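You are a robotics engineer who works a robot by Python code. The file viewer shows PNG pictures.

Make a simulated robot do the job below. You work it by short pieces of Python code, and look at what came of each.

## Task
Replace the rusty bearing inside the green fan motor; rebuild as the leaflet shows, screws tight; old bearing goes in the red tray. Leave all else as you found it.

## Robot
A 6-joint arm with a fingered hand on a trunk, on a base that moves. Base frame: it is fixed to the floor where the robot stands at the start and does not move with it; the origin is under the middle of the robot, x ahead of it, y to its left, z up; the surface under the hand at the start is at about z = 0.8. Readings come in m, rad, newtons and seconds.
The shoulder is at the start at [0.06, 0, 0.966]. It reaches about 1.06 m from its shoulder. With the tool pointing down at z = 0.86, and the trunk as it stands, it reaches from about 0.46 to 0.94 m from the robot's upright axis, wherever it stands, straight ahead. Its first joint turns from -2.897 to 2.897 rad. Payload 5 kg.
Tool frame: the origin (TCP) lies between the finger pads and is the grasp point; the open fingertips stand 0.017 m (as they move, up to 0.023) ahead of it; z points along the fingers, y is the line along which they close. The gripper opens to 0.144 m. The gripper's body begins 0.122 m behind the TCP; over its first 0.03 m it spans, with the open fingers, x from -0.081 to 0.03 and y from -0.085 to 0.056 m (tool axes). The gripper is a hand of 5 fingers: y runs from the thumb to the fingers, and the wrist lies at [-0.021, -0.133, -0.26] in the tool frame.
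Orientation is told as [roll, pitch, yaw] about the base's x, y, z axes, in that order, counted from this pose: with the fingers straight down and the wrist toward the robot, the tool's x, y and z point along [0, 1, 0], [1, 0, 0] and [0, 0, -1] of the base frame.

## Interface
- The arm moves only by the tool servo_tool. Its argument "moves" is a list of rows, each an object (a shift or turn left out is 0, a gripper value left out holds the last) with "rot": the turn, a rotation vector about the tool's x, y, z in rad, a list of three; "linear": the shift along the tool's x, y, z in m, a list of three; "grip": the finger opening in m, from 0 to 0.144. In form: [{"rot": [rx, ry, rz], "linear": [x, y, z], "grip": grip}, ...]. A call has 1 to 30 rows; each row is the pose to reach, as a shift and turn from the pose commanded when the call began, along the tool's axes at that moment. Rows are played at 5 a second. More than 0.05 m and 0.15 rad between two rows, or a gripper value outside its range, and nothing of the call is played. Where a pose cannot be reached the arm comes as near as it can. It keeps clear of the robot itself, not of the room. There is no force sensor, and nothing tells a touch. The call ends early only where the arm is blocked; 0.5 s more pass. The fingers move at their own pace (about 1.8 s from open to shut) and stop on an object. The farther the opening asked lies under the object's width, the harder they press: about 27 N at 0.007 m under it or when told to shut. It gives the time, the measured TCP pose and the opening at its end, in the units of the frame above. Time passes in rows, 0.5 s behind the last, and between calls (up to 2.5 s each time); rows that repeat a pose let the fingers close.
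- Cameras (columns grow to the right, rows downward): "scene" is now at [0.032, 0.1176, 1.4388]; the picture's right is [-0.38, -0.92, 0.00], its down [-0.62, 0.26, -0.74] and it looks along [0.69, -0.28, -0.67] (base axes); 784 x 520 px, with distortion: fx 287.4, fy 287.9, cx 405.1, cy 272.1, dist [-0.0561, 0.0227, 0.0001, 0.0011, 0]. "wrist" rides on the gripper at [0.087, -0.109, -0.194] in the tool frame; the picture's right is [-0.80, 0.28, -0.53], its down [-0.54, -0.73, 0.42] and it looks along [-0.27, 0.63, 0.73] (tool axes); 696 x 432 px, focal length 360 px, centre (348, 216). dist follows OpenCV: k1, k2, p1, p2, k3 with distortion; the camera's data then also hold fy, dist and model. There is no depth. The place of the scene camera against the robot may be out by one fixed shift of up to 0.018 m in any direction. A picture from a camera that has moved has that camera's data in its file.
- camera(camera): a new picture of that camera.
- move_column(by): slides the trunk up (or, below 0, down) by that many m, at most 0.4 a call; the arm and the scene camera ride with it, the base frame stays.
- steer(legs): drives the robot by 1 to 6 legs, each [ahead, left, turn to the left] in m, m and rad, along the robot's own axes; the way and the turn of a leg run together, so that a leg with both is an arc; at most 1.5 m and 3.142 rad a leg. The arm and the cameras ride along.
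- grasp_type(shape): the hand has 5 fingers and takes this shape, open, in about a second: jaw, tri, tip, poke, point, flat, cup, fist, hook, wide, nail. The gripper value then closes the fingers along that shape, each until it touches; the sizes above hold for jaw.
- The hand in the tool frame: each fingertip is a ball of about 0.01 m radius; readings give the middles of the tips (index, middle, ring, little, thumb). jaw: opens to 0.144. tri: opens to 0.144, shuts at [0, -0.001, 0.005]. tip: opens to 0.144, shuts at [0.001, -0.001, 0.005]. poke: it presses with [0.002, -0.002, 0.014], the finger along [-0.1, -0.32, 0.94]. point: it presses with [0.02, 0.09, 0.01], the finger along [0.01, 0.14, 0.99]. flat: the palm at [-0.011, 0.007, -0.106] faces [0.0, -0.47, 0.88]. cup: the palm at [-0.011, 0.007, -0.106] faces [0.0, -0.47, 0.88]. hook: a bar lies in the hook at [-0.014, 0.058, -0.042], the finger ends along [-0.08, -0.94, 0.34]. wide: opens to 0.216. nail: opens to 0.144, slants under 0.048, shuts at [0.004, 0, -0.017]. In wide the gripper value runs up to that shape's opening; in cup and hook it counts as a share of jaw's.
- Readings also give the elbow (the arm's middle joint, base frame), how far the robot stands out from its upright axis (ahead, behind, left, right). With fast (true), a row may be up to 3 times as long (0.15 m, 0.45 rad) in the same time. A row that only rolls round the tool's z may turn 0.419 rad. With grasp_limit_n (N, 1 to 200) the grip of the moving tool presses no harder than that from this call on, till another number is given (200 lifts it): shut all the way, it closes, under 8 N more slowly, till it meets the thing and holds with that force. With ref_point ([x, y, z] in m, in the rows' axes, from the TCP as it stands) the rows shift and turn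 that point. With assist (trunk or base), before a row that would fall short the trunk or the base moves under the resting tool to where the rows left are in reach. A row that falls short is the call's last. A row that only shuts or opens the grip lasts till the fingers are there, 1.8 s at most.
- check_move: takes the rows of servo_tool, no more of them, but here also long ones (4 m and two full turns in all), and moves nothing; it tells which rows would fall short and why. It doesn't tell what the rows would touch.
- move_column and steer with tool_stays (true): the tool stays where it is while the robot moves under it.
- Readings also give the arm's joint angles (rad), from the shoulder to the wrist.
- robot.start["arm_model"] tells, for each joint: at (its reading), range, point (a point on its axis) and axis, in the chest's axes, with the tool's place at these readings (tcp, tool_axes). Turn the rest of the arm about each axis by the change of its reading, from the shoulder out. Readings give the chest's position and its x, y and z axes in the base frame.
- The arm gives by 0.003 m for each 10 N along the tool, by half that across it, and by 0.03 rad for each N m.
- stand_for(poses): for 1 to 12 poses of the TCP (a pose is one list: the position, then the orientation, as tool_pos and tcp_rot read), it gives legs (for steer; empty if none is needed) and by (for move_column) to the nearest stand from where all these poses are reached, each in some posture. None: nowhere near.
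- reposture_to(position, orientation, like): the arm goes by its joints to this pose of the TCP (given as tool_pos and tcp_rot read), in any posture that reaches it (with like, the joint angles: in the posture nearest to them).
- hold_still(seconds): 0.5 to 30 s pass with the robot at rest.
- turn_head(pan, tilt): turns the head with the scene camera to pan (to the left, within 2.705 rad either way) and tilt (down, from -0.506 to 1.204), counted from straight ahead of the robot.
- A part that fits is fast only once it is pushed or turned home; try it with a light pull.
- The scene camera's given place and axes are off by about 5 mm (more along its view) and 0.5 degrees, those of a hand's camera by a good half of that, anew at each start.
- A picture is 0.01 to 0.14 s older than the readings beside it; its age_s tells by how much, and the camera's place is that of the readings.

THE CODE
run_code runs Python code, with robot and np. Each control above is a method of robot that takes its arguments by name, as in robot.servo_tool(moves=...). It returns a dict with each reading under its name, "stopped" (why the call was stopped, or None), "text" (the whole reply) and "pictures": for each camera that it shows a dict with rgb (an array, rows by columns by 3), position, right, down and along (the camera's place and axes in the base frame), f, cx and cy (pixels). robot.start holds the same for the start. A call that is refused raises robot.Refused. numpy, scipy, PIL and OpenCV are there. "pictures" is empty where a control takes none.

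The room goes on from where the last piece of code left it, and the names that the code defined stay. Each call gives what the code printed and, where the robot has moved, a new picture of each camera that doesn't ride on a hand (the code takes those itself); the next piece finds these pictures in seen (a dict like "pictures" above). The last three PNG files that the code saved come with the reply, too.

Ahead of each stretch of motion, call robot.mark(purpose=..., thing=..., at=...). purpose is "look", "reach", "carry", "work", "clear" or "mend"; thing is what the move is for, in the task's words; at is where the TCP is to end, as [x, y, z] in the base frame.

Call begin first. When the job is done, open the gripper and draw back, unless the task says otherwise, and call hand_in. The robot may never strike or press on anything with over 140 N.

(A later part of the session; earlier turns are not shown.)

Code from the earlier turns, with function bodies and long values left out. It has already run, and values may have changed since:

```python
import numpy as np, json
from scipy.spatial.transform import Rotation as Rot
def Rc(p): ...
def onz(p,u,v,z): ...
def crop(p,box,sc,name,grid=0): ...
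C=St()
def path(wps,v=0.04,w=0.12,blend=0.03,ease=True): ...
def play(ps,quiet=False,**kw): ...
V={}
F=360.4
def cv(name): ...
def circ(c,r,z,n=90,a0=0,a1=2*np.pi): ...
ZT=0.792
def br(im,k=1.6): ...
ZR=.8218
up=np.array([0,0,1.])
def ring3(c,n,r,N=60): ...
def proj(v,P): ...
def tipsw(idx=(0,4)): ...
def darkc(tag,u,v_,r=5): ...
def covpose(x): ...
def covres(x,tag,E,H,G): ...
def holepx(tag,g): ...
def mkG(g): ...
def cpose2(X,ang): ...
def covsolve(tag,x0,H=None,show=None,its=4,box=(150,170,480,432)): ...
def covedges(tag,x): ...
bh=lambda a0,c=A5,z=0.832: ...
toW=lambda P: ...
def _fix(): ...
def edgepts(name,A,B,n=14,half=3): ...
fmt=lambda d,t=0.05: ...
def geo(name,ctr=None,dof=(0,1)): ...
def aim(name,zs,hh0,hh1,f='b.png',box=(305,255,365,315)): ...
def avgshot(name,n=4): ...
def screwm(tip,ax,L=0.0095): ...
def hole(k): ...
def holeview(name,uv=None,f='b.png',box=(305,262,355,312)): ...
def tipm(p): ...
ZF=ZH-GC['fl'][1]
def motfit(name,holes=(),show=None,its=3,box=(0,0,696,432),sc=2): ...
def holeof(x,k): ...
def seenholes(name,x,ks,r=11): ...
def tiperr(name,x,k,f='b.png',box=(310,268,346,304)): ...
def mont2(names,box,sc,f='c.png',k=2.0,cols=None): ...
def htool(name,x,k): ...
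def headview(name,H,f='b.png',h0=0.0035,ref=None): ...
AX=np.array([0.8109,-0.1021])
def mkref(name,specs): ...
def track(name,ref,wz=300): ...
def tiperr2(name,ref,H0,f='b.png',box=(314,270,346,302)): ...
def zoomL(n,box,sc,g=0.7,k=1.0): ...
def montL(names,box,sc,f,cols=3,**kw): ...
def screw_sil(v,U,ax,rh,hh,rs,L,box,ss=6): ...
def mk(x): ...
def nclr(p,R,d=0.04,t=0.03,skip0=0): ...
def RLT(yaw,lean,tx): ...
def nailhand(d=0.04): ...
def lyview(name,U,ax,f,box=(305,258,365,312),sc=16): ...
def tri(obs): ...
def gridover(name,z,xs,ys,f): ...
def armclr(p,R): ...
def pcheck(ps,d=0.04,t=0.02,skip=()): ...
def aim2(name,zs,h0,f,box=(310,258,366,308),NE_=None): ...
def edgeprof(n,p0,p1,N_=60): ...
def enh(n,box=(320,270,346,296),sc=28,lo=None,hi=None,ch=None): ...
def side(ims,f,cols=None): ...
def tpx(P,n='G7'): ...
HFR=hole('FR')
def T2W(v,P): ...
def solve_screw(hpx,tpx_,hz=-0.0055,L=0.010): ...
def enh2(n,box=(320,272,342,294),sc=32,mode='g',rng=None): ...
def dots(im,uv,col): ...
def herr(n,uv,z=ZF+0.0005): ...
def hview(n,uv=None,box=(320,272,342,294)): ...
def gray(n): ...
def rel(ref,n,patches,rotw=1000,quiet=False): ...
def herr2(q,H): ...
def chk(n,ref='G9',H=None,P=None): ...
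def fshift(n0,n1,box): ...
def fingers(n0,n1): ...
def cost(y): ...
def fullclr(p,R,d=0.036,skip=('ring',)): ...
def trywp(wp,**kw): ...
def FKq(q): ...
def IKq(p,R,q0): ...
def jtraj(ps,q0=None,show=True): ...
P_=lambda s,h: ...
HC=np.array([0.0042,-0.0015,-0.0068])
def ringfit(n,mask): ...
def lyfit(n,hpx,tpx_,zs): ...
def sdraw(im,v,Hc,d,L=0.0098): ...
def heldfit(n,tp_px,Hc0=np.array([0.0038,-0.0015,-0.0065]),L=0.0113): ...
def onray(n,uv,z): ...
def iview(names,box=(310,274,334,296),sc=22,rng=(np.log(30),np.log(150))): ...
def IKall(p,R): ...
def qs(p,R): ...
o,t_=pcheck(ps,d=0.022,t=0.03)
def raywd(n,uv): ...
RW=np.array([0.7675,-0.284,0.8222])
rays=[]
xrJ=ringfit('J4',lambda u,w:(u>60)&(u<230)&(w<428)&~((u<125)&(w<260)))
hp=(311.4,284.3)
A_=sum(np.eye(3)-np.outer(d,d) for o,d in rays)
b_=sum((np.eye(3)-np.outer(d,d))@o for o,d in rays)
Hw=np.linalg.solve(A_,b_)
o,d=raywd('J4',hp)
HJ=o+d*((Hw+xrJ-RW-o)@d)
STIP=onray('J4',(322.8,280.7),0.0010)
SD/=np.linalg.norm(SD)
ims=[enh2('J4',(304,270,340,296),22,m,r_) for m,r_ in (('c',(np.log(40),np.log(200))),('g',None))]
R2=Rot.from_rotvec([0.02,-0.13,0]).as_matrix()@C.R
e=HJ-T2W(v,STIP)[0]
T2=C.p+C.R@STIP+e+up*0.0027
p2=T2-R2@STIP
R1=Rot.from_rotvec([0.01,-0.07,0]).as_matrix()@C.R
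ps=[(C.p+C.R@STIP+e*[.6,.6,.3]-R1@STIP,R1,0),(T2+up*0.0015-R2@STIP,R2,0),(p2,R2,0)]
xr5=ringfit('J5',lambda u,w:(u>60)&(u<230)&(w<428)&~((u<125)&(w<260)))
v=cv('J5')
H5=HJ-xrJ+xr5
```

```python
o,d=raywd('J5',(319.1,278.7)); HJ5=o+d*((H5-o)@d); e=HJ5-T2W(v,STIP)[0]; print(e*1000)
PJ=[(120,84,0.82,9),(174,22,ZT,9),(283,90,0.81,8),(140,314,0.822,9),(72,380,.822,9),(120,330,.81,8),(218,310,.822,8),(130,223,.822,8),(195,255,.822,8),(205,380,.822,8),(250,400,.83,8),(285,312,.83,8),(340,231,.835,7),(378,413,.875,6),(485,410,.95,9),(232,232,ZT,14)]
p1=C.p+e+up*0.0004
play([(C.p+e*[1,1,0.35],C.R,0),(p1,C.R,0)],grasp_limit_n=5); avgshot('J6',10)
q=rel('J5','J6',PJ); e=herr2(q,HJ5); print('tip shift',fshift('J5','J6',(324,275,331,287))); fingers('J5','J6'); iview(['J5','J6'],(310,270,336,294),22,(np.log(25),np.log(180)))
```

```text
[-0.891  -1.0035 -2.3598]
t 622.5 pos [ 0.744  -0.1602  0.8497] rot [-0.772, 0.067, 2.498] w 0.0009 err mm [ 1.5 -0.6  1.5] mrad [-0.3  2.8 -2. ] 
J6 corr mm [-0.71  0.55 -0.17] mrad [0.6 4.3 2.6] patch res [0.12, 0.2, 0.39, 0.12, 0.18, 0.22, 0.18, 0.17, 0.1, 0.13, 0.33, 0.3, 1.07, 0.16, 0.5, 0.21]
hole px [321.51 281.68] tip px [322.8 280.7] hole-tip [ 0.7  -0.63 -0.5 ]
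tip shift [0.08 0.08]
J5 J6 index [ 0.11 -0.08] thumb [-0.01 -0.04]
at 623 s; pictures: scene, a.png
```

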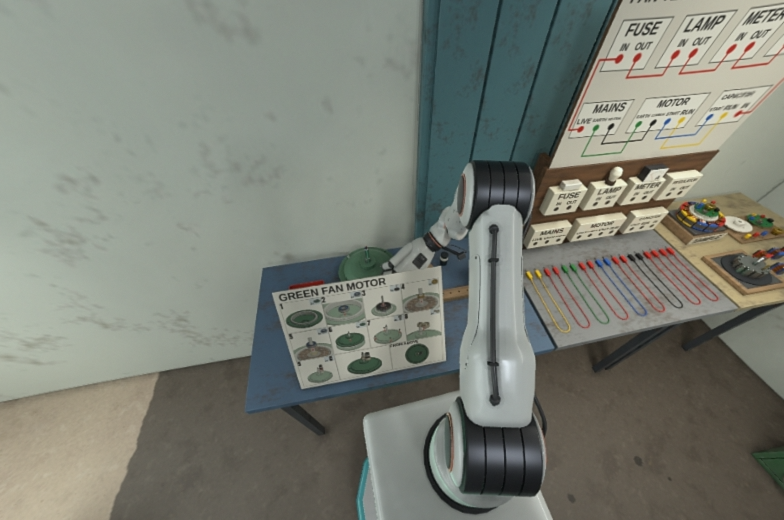

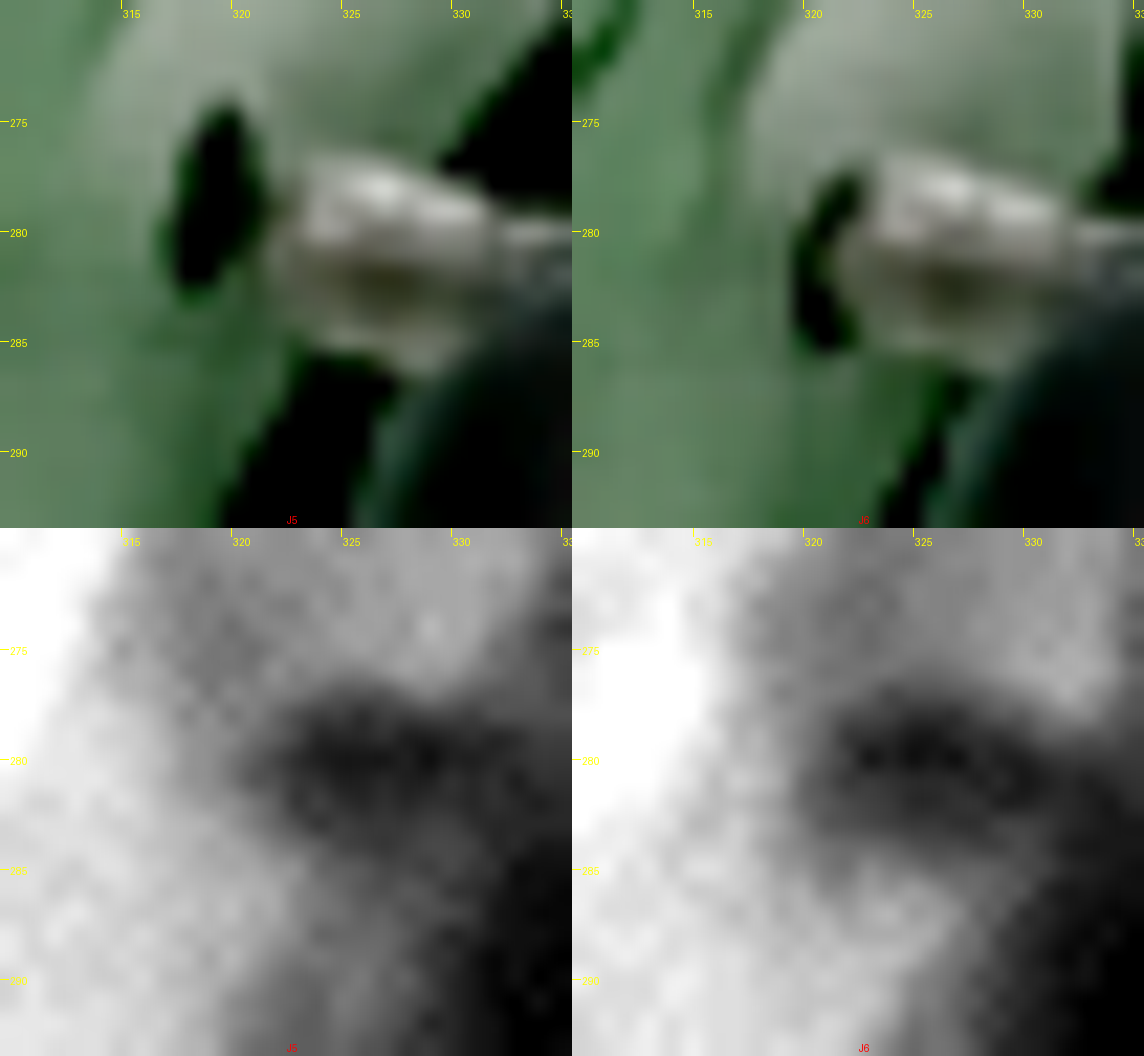

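```python
p0=C.p.copy(); dd=np.array([0.0006,-0.0005,0])
play([(p0+dd-up*0.0002,C.R,0),(p0+dd-up*0.0011,C.R,0)],grasp_limit_n=5); avgshot('J7',10); PJ=[p for i,p in enumerate(PJ) if i not in (12,14)]
q=rel('J5','J7',PJ); e=herr2(q,HJ5); print('tip shift',fshift('J5','J7',(325,275,331,287))); fingers('J5','J7'); iview(['J6','J7'],(310,270,336,294),22,(np.log(25),np.log(180)))
```

```text
t 623.2 pos [ 0.7435 -0.1609  0.8483] rot [-0.772, 0.065, 2.498] w 0.0009 err mm [ 0.4 -0.8  1.2] mrad [ 0.9  4.4 -2. ] 
J7 corr mm [ 0.25  0.53 -1.02] mrad [-3.   2.   1.8] patch res [0.18, 0.11, 0.31, 0.11, 0.24, 0.27, 0.18, 0.2, 0.13, 0.1, 0.29, 0.32, 0.22, 0.2]
hole px [325.04 281.14] tip px [322.8 280.7] hole-tip [-0.    0.19  1.53]
tip shift [ 0.13 -0.08]
J5 J7 index [ 0.14 -0.06] thumb [-0.1  -0.15]
at 623 s; pictures: scene, a.png
```

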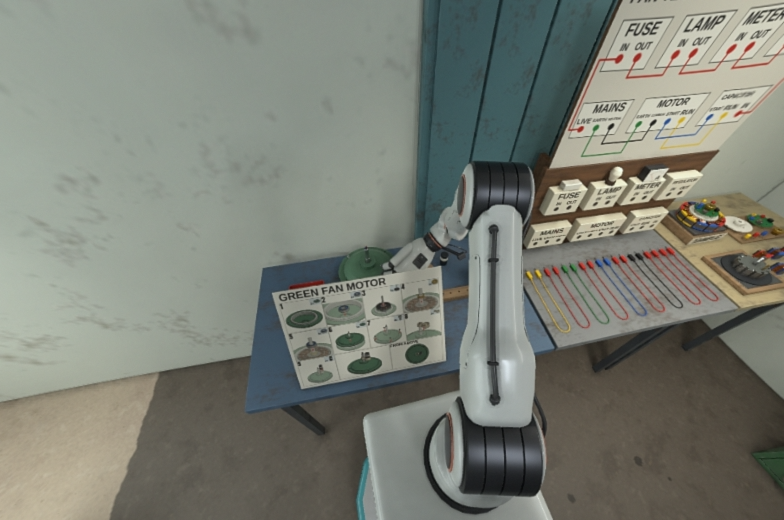

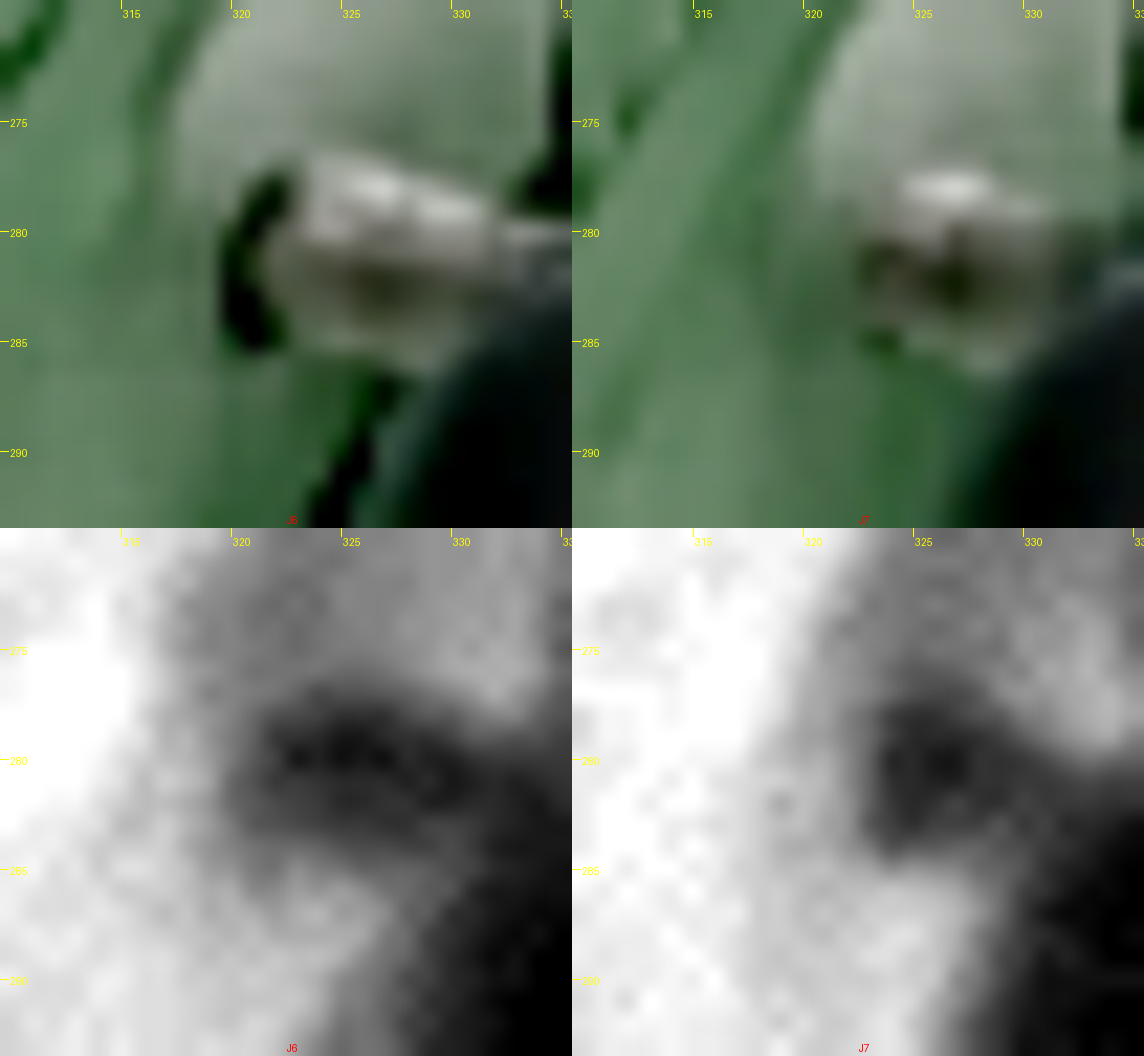

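```python
p0=C.p.copy()
play([(p0-up*0.0013,C.R,0),(p0-up*0.0026,C.R,0)],grasp_limit_n=5); avgshot('J8',8)
q=rel('J5','J8',PJ); e=herr2(q,HJ5); fingers('J5','J8'); iview(['J7','J8'],(314,270,340,294),22,(np.log(25),np.log(180)))
```

```text
t 624.1 pos [ 0.7451 -0.16    0.8463] rot [-0.772, 0.065, 2.498] w 0.0009 err mm [2.  0.1 1.8] mrad [ 0.9  4.4 -2. ] 
J8 corr mm [-0.43 -0.46 -0.51] mrad [-1.9  2.3  2.1] patch res [0.28, 0.18, 0.36, 0.17, 0.31, 0.36, 0.17, 0.19, 0.14, 0.14, 0.4, 0.41, 0.34, 0.2]
hole px [328.61 281.38] tip px [322.8 280.7] hole-tip [-0.28  0.49  3.9 ]
J5 J8 index [0.32 0.07] thumb [-0.13 -0.23]
at 624 s; pictures: scene, a.png
```

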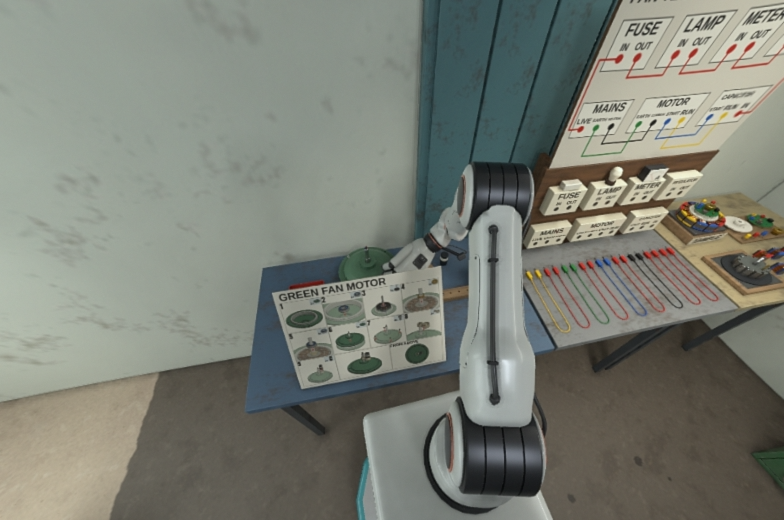

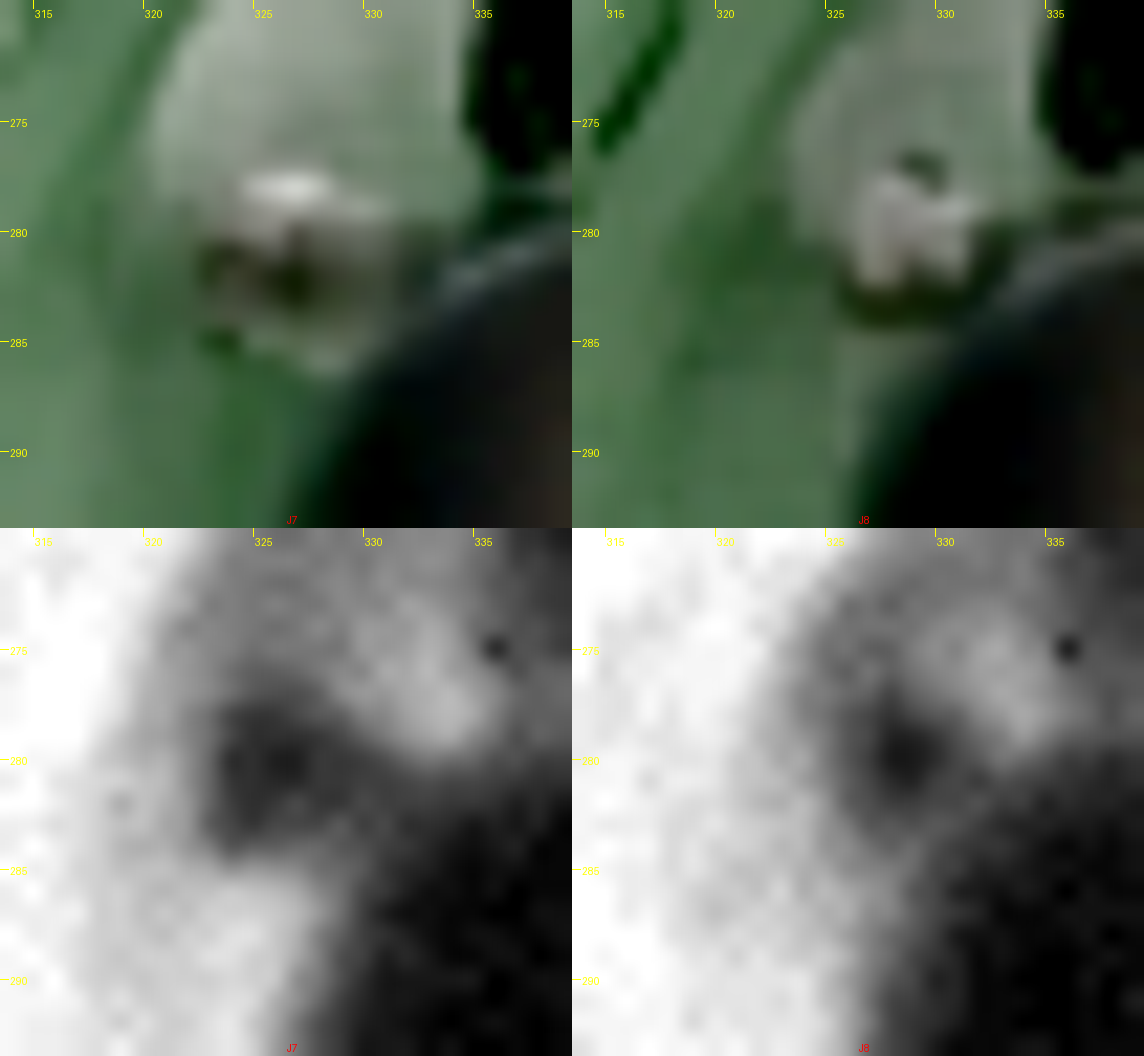

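```python
play([(C.p-up*0.001,C.R,0)],grasp_limit_n=5)
robot.mark(purpose='clear',thing='screw in the near right hole',at=(C.p+up*0.03).tolist())
play([(C.p,C.R,0.012)],grasp_limit_n=5); avgshot('J9',8); tipsw()
q=rel('J5','J9',PJ); e=herr2(q,HJ5)
im=enh2('J9',(316,266,352,298),24,'c',(np.log(20),np.log(190))); im2=enh2('J9',(316,266,352,298),24,'c',(np.log(20),np.log(190))); sdraw(im2,q,HJ5+up*0.0054,-up,0.0035); side([im,im2],'a.png')
side([enh2('J4',(5,0,65,60),14,'c',(np.log(30),np.log(220)))],'b.png')
```

```text
t 624.5 pos [ 0.7449 -0.1616  0.8457] rot [-0.772, 0.065, 2.498] w 0.0009 err mm [ 1.8 -1.5  2.2] mrad [ 0.9  4.4 -2. ] 
t 626.0 pos [ 0.745  -0.1616  0.8459] rot [-0.772, 0.067, 2.498] w 0.0113 err mm [ 1.9 -1.5  2.4] mrad [-0.3  2.8 -2. ] 
tips [[723.0, -161.7, 853.2], [749.2, -183.2, 858.0]] tool [[3.6, 17.0, -15.3], [2.9, -17.1, -18.2]]
J9 corr mm [-1.01  0.91 -1.51] mrad [-1.3  1.4  2.6] patch res [0.29, 0.19, 0.42, 0.17, 0.37, 0.3, 0.21, 0.21, 0.13, 0.14, 0.42, 0.47, 0.46, 0.23]
hole px [329.51 282.03] tip px [322.8 280.7] hole-tip [-0.04  0.16  4.74]
at 626 s; pictures: scene, a.png, b.png
```

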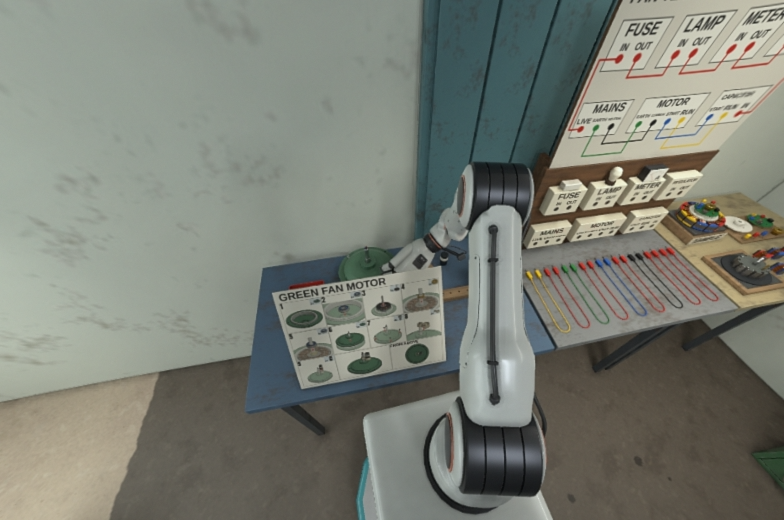

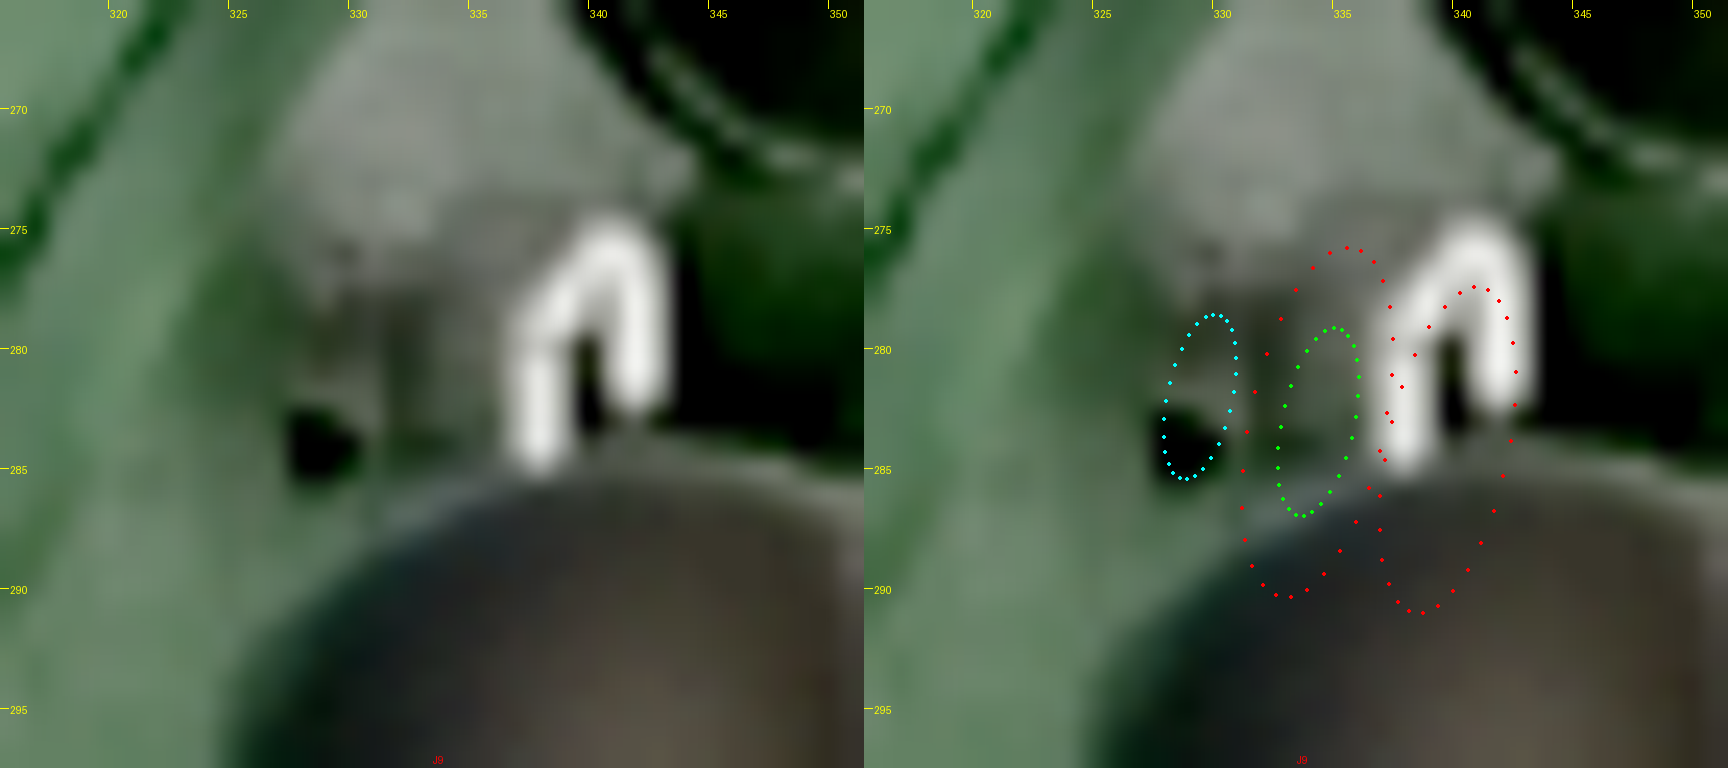

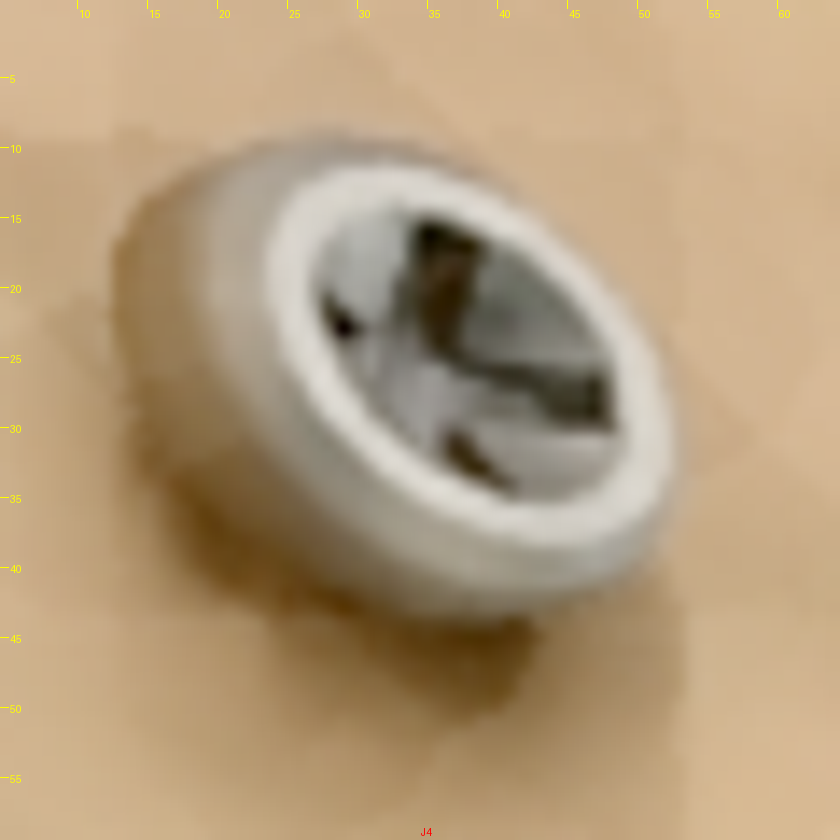

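```python
rays=[]
o,d=raywd('J4',(33.3,26.5)); rays.append((o-xrJ+RW,d))
for n,uv in (('G2',(325.8,238.3)),('G5',(329.0,238.5))):
    o,d=raywd(n,uv); hh=onz(cv(n),*{'G2':(333.0,282.7),'G5':(336.7,284.5)}[n],ZR+.002); print(n,hh); rays.append((o,d))
A_=sum(np.eye(3)-np.outer(d,d) for o,d in rays); b_=sum((np.eye(3)-np.outer(d,d))@o for o,d in rays); H1=np.linalg.solve(A_,b_); print('h1 head',H1,[round(np.linalg.norm(np.cross(H1-o,d))*1000,2) for o,d in rays])
v=cv('J4'); im=enh2('J4',(5,0,65,60),14,'c',(np.log(30),np.log(220))); o,d=raywd('J4',(33.3,26.5)); Hh=o+d*((H1+xrJ-RW-o)@d); sdraw(im,v,Hh,-up,Hh[2]-0.0019-(ZR+xrJ[2]-RW[2])); 
im2=enh2('G2',(310,224,340,254),28,'c',(np.log(30),np.log(220))); sdraw(im2,cv('G2'),H1,-up,H1[2]-.0019-ZR); side([im,im2],'a.png')
for yaw in (-3.1,-2.9,-2.7):
    R=RLT(yaw,0.42,-0.03); p=H1-R@HC; c=fullclr(p,R,skip=('rackb',)); print(yaw,{k:int(x*1000) for k,x in c.items() if x<0.04})
```

```text
G2 [ 0.654  -0.3545  0.8238]
G5 [ 0.654  -0.3559  0.8238]
h1 head [ 0.6554 -0.3251  0.8252] [0.16, 0.3, 0.14]
-3.1 {'ring': 30, 'table': 32, 'ringf': 30}
-2.9 {'ring': 26, 'table': 32, 'ringf': 25}
-2.7 {'ring': 24, 'table': 32, 'ringf': 23}
at 626 s; pictures: a.png
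```

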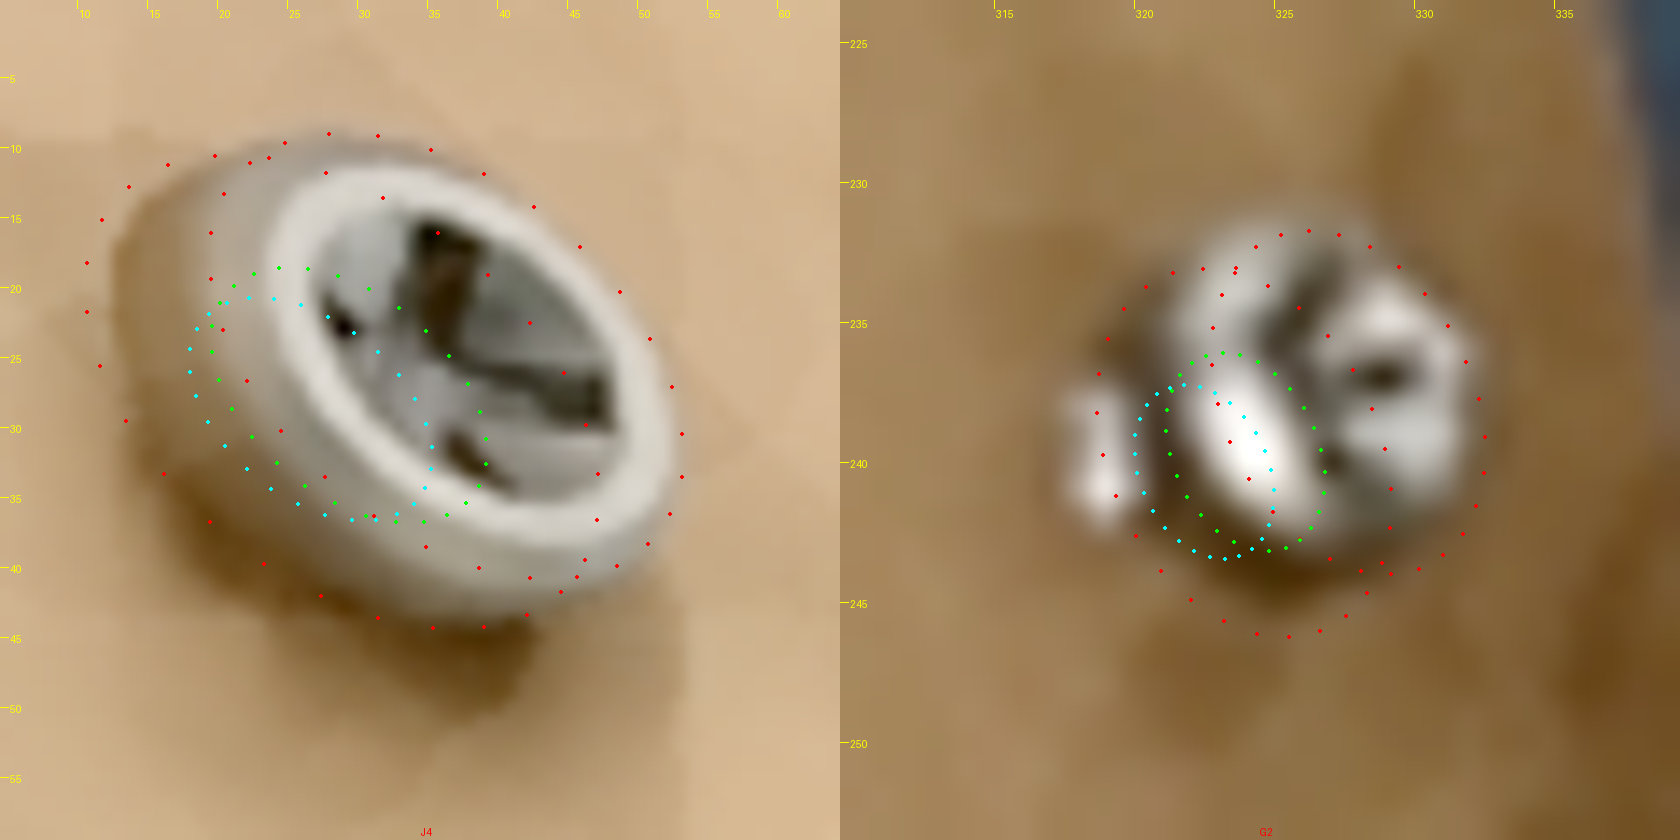

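```python
Rh=RLT(-2.9,0.42,-0.04); H1=np.array([0.6554,-0.3251,0.826]); ph1=H1-Rh@HC; phh=ph1+up*0.010
wp=[(C.p+up*0.016,C.R,0.018),(np.array([0.70,-0.25,0.872]),RLT(-3.3,0.58,0.0),0.018),(phh+up*0.015,Rh,0.018),(phh,Rh,0.018)]
ps=[(C.p+up*0.005,C.R,0.014)]+path(wp,v=0.025,w=0.12,blend=0.012); o,t_=pcheck(ps,d=0.038,t=0.03); Q=jtraj(ps)
assert 'every row' in t_ and min([x[0] for k,x in o.items() if k not in('dome','rackb')]+[1])>0.01
robot.mark(purpose='reach',thing='last screw in the rack',at=ph1.tolist())
play(ps,grasp_limit_n=5); avgshot('K0',8); v=cv('K0')
side([sdraw(enh2('K0',(306,268,346,304),22,'c',(np.log(25),np.log(220))),v,H1,-up,0.002),enh2('K0',(306,268,346,304),22,'c',(np.log(25),np.log(220)))],'a.png'); br(crop(V['K0'],(0,0,696,432),2,None,50),1.3).save('b.png')
```

```text
12 {'dome': (0.007, [0.743, -0.16, 0.848]), 'rackb': (0.007, [0.652, -0.319, 0.832])} every row is in reach
end [ 0.26  1.02  0.    1.3  -0.67  1.96  1.86] min|q5| 1.52 max step [0.01 0.03 0.   0.08 0.16 0.11 0.07] q4 range -0.68 0.4 q6 range 1.85 2.23
t 628.9 pos [ 0.6515 -0.3198  0.8319] rot [-0.423, -0.034, -2.883] w 0.0155 err mm [-0.6 -0.7  0.3] mrad [ 3.3 -1.7  0.6]
at 629 s; pictures: scene, a.png, b.png
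```

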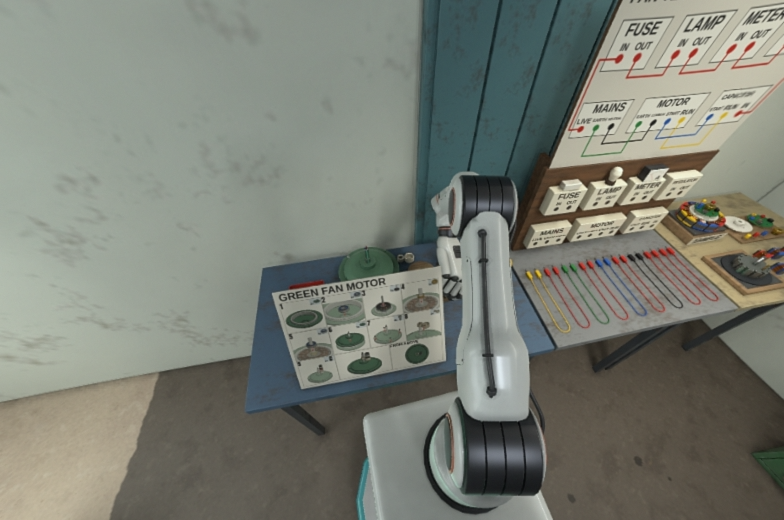

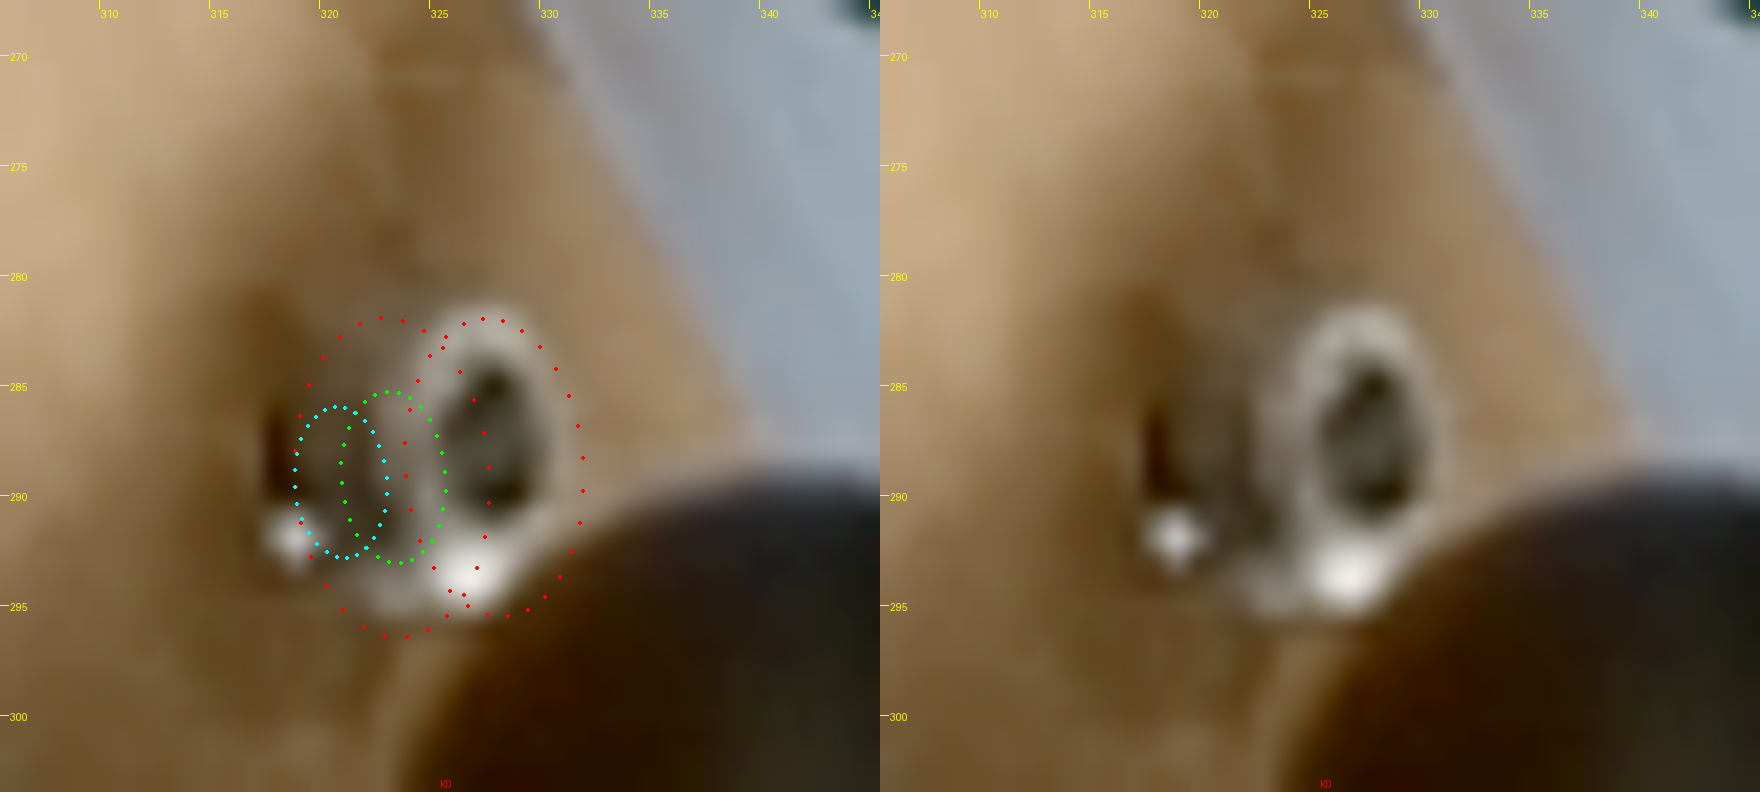

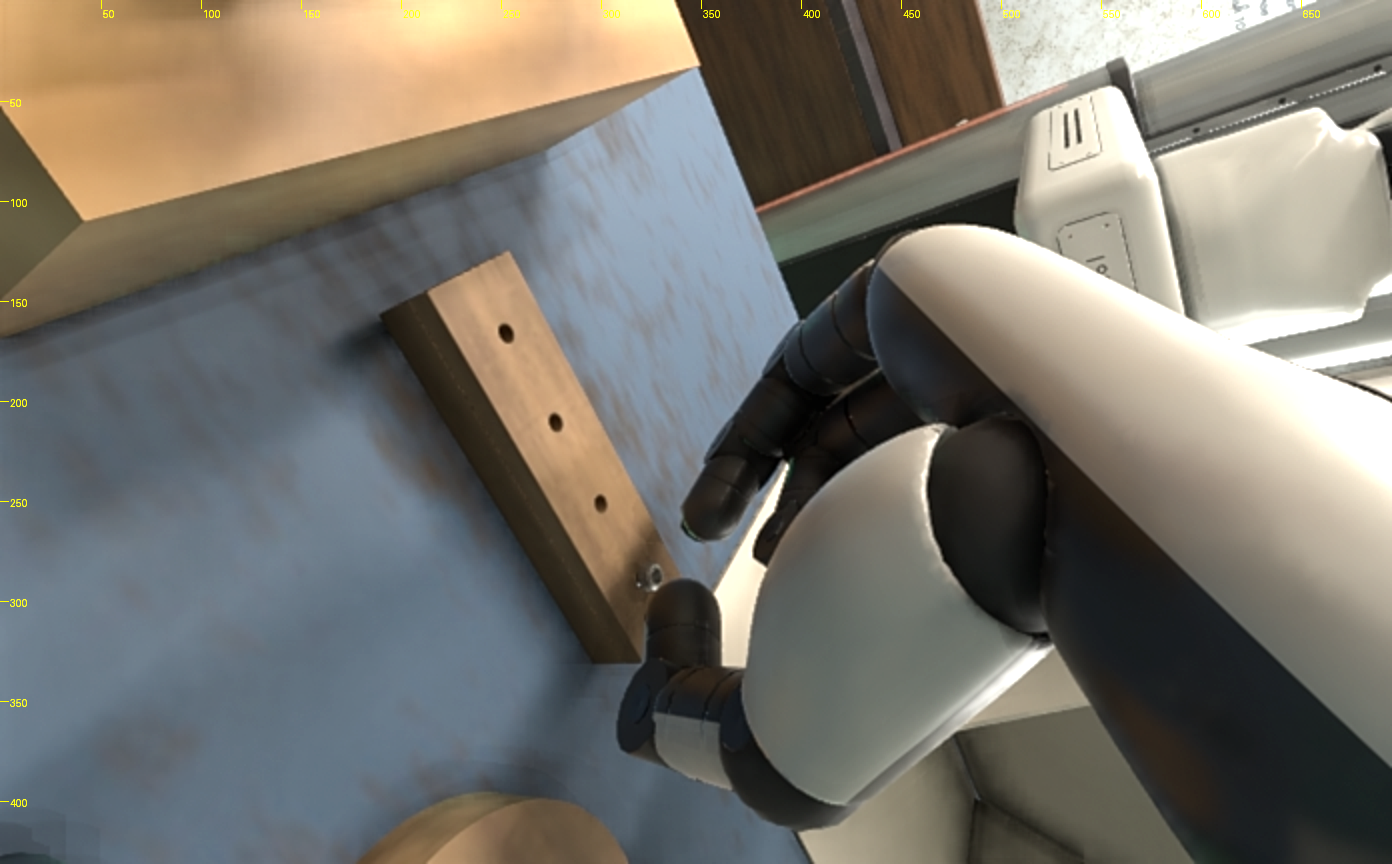

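```python
hs=[darkc('K0',252,165.5,8),darkc('K0',277,210.5,7),darkc('K0',299.5,251,6)]; print(np.round(hs,1))
f=lambda z:np.linalg.norm(onz(v,*hs[0],z)-onz(v,*hs[2],z))-0.06
from scipy.optimize import brentq
zr=brentq(f,0.80,0.84); P3=[onz(v,*h,zr) for h in hs]; h1w=P3[2]+(P3[2]-P3[0])/2; print(zr,h1w,proj(v,h1w))
for zr_ in (zr,ZR):
    P3=[onz(v,*h,zr_) for h in hs]; h1w=P3[2]+(P3[2]-P3[0])/2
    hh=min(np.arange(0,0.008,0.0001),key=lambda h:np.linalg.norm(proj(v,h1w+up*h)[0]-[325.2,288.3])); print(zr_,hh,proj(v,h1w+up*hh))
zz=(zr+ZR)/2; Hh=onz(v,325.2,288.3,zz+hh); print(Hh)
HC2=np.array([0.0042,-0.0012,-0.0066]); e=Hh-T2W(v,HC2)[0]; print(e*1000); p1=C.p+e
play([(C.p+e*[1,1,0.45],C.R,0.018),(C.p+e*[1,1,0.85],C.R,0.018),(p1,C.R,0.018)],grasp_limit_n=5); avgshot('K1',6); tipsw(); v=cv('K1')
side([sdraw(enh2('K1',(320,268,356,300),24,'c',(np.log(18),np.log(200))),v,T2W(v,HC2)[0],-up,0.002)],'a.png')
```

```text
[[252.6 166.1]
 [277.3 210.7]
 [299.8 251.1]]
0.8209390161729462 [ 0.6541 -0.3251  0.8209] [[320.4493 288.2167]]
0.8209390161729462 0.0039000000000000003 [[325.1189 287.751 ]]
0.8218 0.0039000000000000003 [[325.1459 287.7483]]
[ 0.6548 -0.3252  0.8253]
[  0.7612   1.2019 -11.3836]
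t 629.7 pos [ 0.6534 -0.3179  0.8227] rot [-0.423, -0.036, -2.886] w 0.0155 err mm [0.5 0.  2.5] mrad [ 2.7  0.2 -2.4] 
tips [[637.3, -331.6, 836.8], [676.0, -322.8, 836.4]] tool [[2.9, 19.5, -16.0], [3.6, -20.1, -17.4]]
at 630 s; pictures: scene, a.png
```

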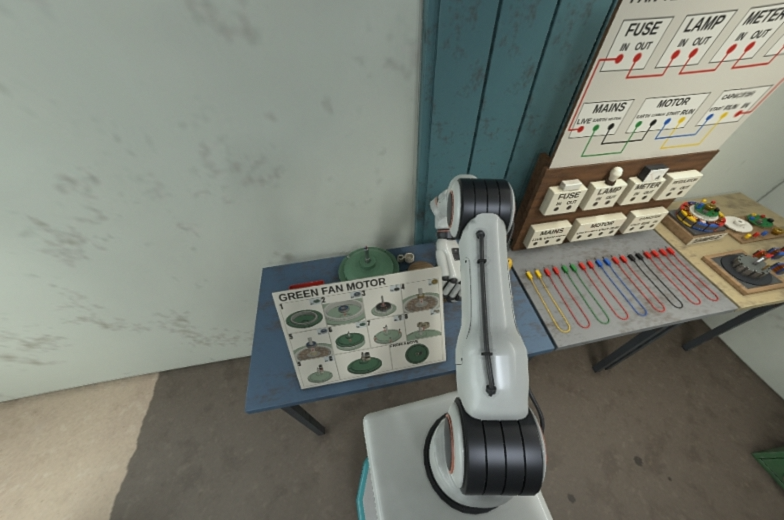

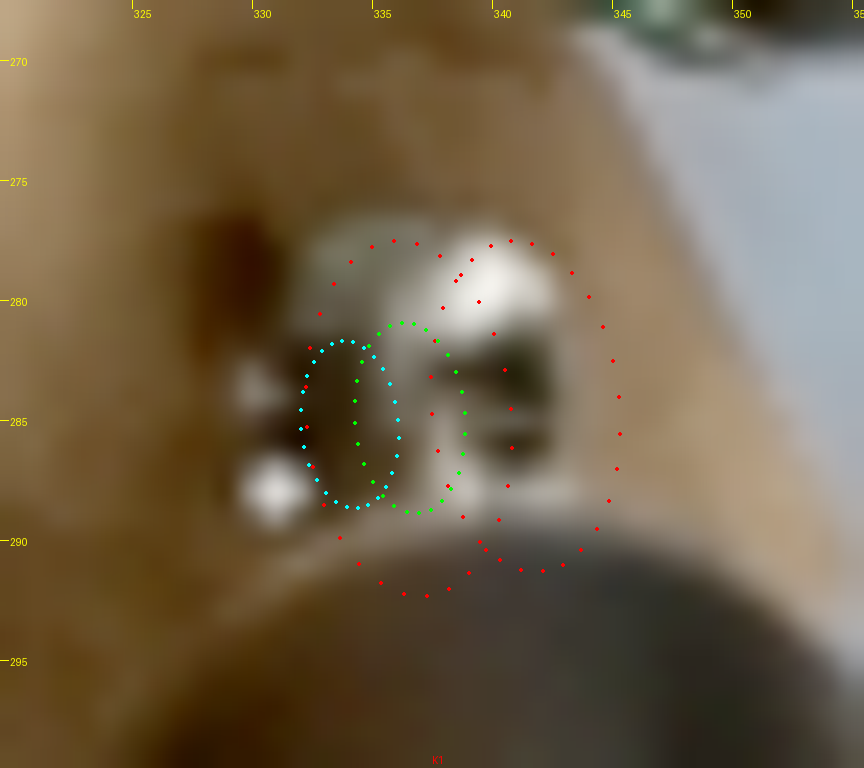

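```python
ly=np.r_[C.R[:2,1]/np.linalg.norm(C.R[:2,1]),0]; p1=C.p-up*0.001+ly*0.0003
play([(p1,C.R,0.018),(p1,C.R,0.0)],grasp_limit_n=5); avgshot('K2',4); tipsw()
robot.mark(purpose='carry',thing='last screw to the far right hole',at=(HFR+up*0.005).tolist())
play([(p1+up*0.005,C.R,0.0),(p1+up*0.012,C.R,0.0),(p1+up*0.020,C.R,0.0)],grasp_limit_n=5); avgshot('K3',10); tipsw()
side([enh2(n,(310,268,346,300),20,'c',(np.log(18),np.log(200))) for n in ('K2','K3')],'a.png')
```

```text
t 631.4 pos [ 0.6529 -0.3179  0.8212] rot [-0.421, -0.036, -2.886] w 0.0013 err mm [0.3 0.1 2. ] mrad [ 0.8 -0.3 -2.3] 
tips [[646.6, -331.3, 834.7], [668.4, -324.3, 835.3]] tool [[5.0, 10.0, -16.7], [3.3, -12.9, -17.4]]
t 632.4 pos [ 0.6525 -0.3175  0.8419] rot [-0.422, -0.036, -2.884] w 0.0007 err mm [-0.1  0.5  2.7] mrad [ 1.8 -0.1 -0.4] 
tips [[646.7, -331.2, 854.8], [668.1, -323.9, 855.9]] tool [[5.6, 9.6, -16.3], [3.3, -12.9, -17.4]]
at 632 s; pictures: scene, a.png
```

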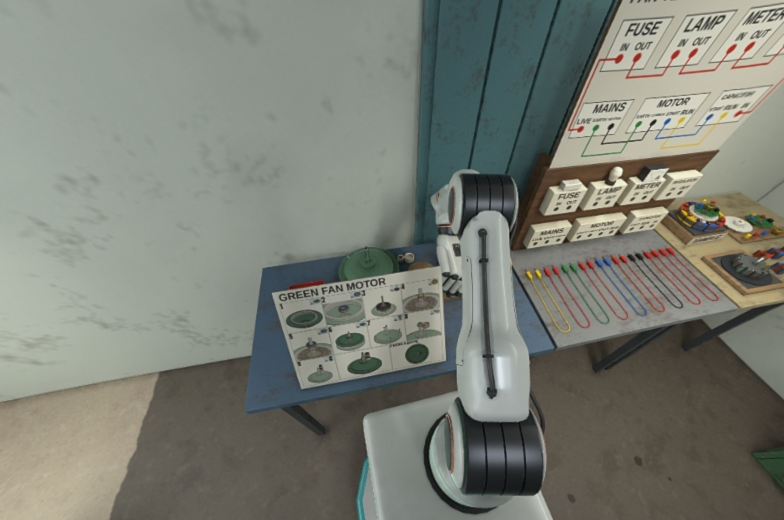

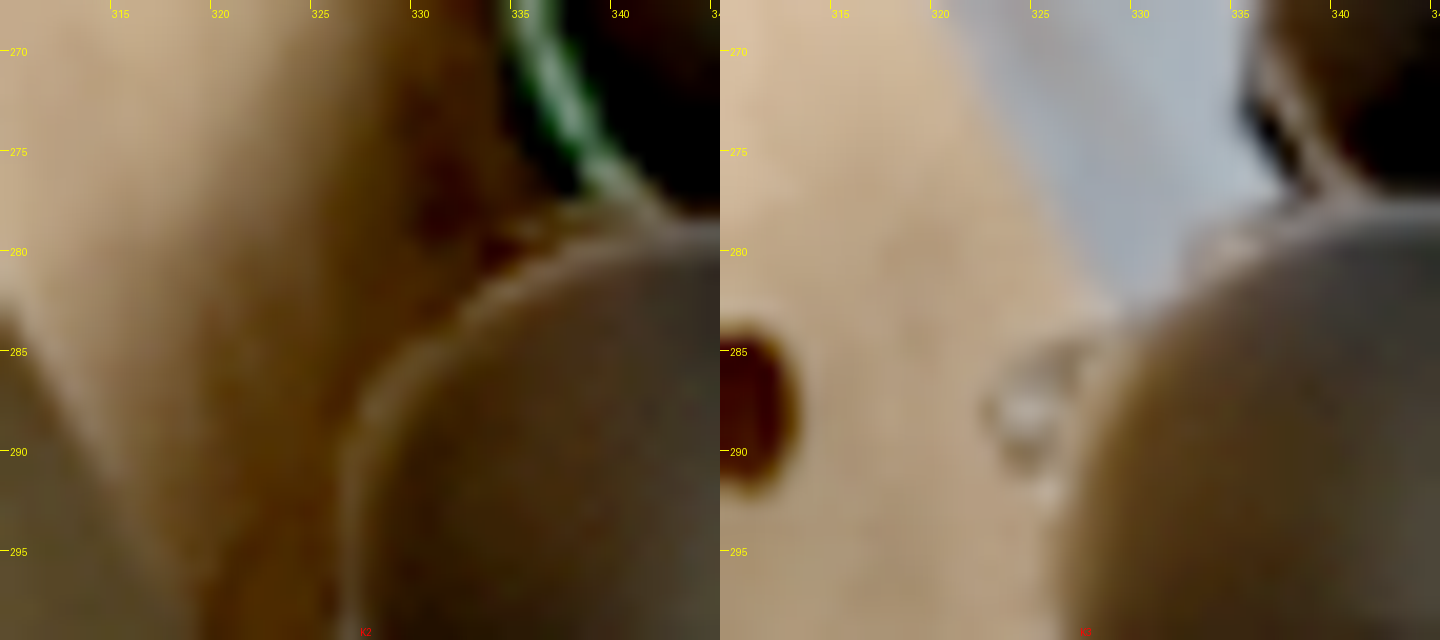

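```python
STIP,SD=heldfit('K3',(325.2,288.6),np.array([0.004,-0.0013,-0.0066]))
for yaw,lean,tx in ((0.8,0.25,-0.08),(0.9,0.25,-0.08),(0.9,0.3,-0.1),(1.0,0.3,-0.1)):
    R=RLT(yaw,lean,tx); p=HFR-up*0.004-R@STIP; c=fullclr(p,R,0.03); c2=fullclr(p,R,0.022); los=p+R@np.array([0.087,-0.109,-0.194])-HFR; print(yaw,lean,{k:int(x*1000) for k,x in c.items() if x<0.025},int(c2['dome']*1000),'v %.2f'%(-(los[:2]@(HFR[:2]-AX))/0.0975/los[2]),(R@SD).round(2))
Rf=RLT(0.9,0.25,-0.08); pf=HFR-Rf@STIP
wp=[(C.p+[0.01,0.005,0.03],RLT(-2.8,0.38,0),0),(np.array([0.72,-0.30,0.90]),RLT(-2.1,0.2,0.1),0),(np.array([0.78,-0.27,0.91]),RLT(-1.1,0.05,0.25),0),(np.array([0.835,-0.24,0.905]),RLT(0.0,0.0,0.2),0),(pf+[-0.008,-0.015,0.035],RLT(0.75,0.2,0.0),0),(pf+up*0.02,Rf,0),(pf+up*0.009,Rf,0)]
ps=path(wp,v=0.022,w=0.125,blend=0.015); o,t_=pcheck(ps,d=0.022,t=0.03); Q=jtraj(ps); print(Q[:,4:].round(2).T)
```

```text
beta,gamma [ 0.37 -0.15] tip [ 8.  -3.   3.8]
0.8 0.25 {'dome': 3} 2 v 0.73 [-0.13  0.03 -0.99]
0.9 0.25 {'dome': 1} 1 v 0.64 [-0.14  0.01 -0.99]
0.9 0.3 {'dome': 1} 0 v 0.72 [-0.08 -0.   -1.  ]
1.0 0.3 {'dome': 0} 0 v 0.62 [-0.08 -0.01 -1.  ]
34 {'rackb': (0.024, [0.656, -0.316, 0.849]), 'wall': (0.022, [0.873, -0.194, 0.881]), 'dome': (0.012, [0.884, -0.176, 0.854])} would fall short: row 28 (row 28: the arm is stretched; short by 0.006 m and 4.102 rad; another posture of the arm reaches the last pose; with assist the robot looks for a place from which the rows are in reach)
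end [ 0.12  0.81  0.    1.63  1.25  0.58 -2.49] min|q5| 0.36 max step [0.04 0.05 0.   0.04 0.19 0.09 0.29] q4 range -0.88 1.25 q6 range -2.49 1.85
[[-0.68 -0.69 -0.71 -0.75 -0.78 -0.81 -0.84 -0.86 -0.88 -0.88 -0.88 -0.87 -0.86 -0.85 -0.84 -0.81 -0.78 -0.76 -0.73 -0.68 -0.62 -0.53 -0.41 -0.27
  -0.12  0.03  0.17  0.35  0.54  0.73  0.88  0.98  1.11  1.23  1.25]
 [ 1.98  1.97  1.95  1.91  1.86  1.8   1.74  1.66  1.58  1.5   1.42  1.33  1.24  1.14  1.05  0.96  0.87  0.8   0.72  0.66  0.59  0.54  0.49  0.46
   0.45  0.45  0.4   0.37  0.36  0.37  0.39  0.44  0.5   0.58  0.58]
 [ 1.85  1.85  1.84  1.8   1.77  1.75  1.73  1.71  1.69  1.64  1.59  1.54  1.49  1.43  1.37  1.29  1.21  1.12  1.01  0.89  0.75  0.58  0.38  0.14
  -0.11 -0.36 -0.58 -0.85 -1.14 -1.43 -1.7  -1.94 -2.2  -2.46 -2.49]]
at 632 s; pictures: scene
```

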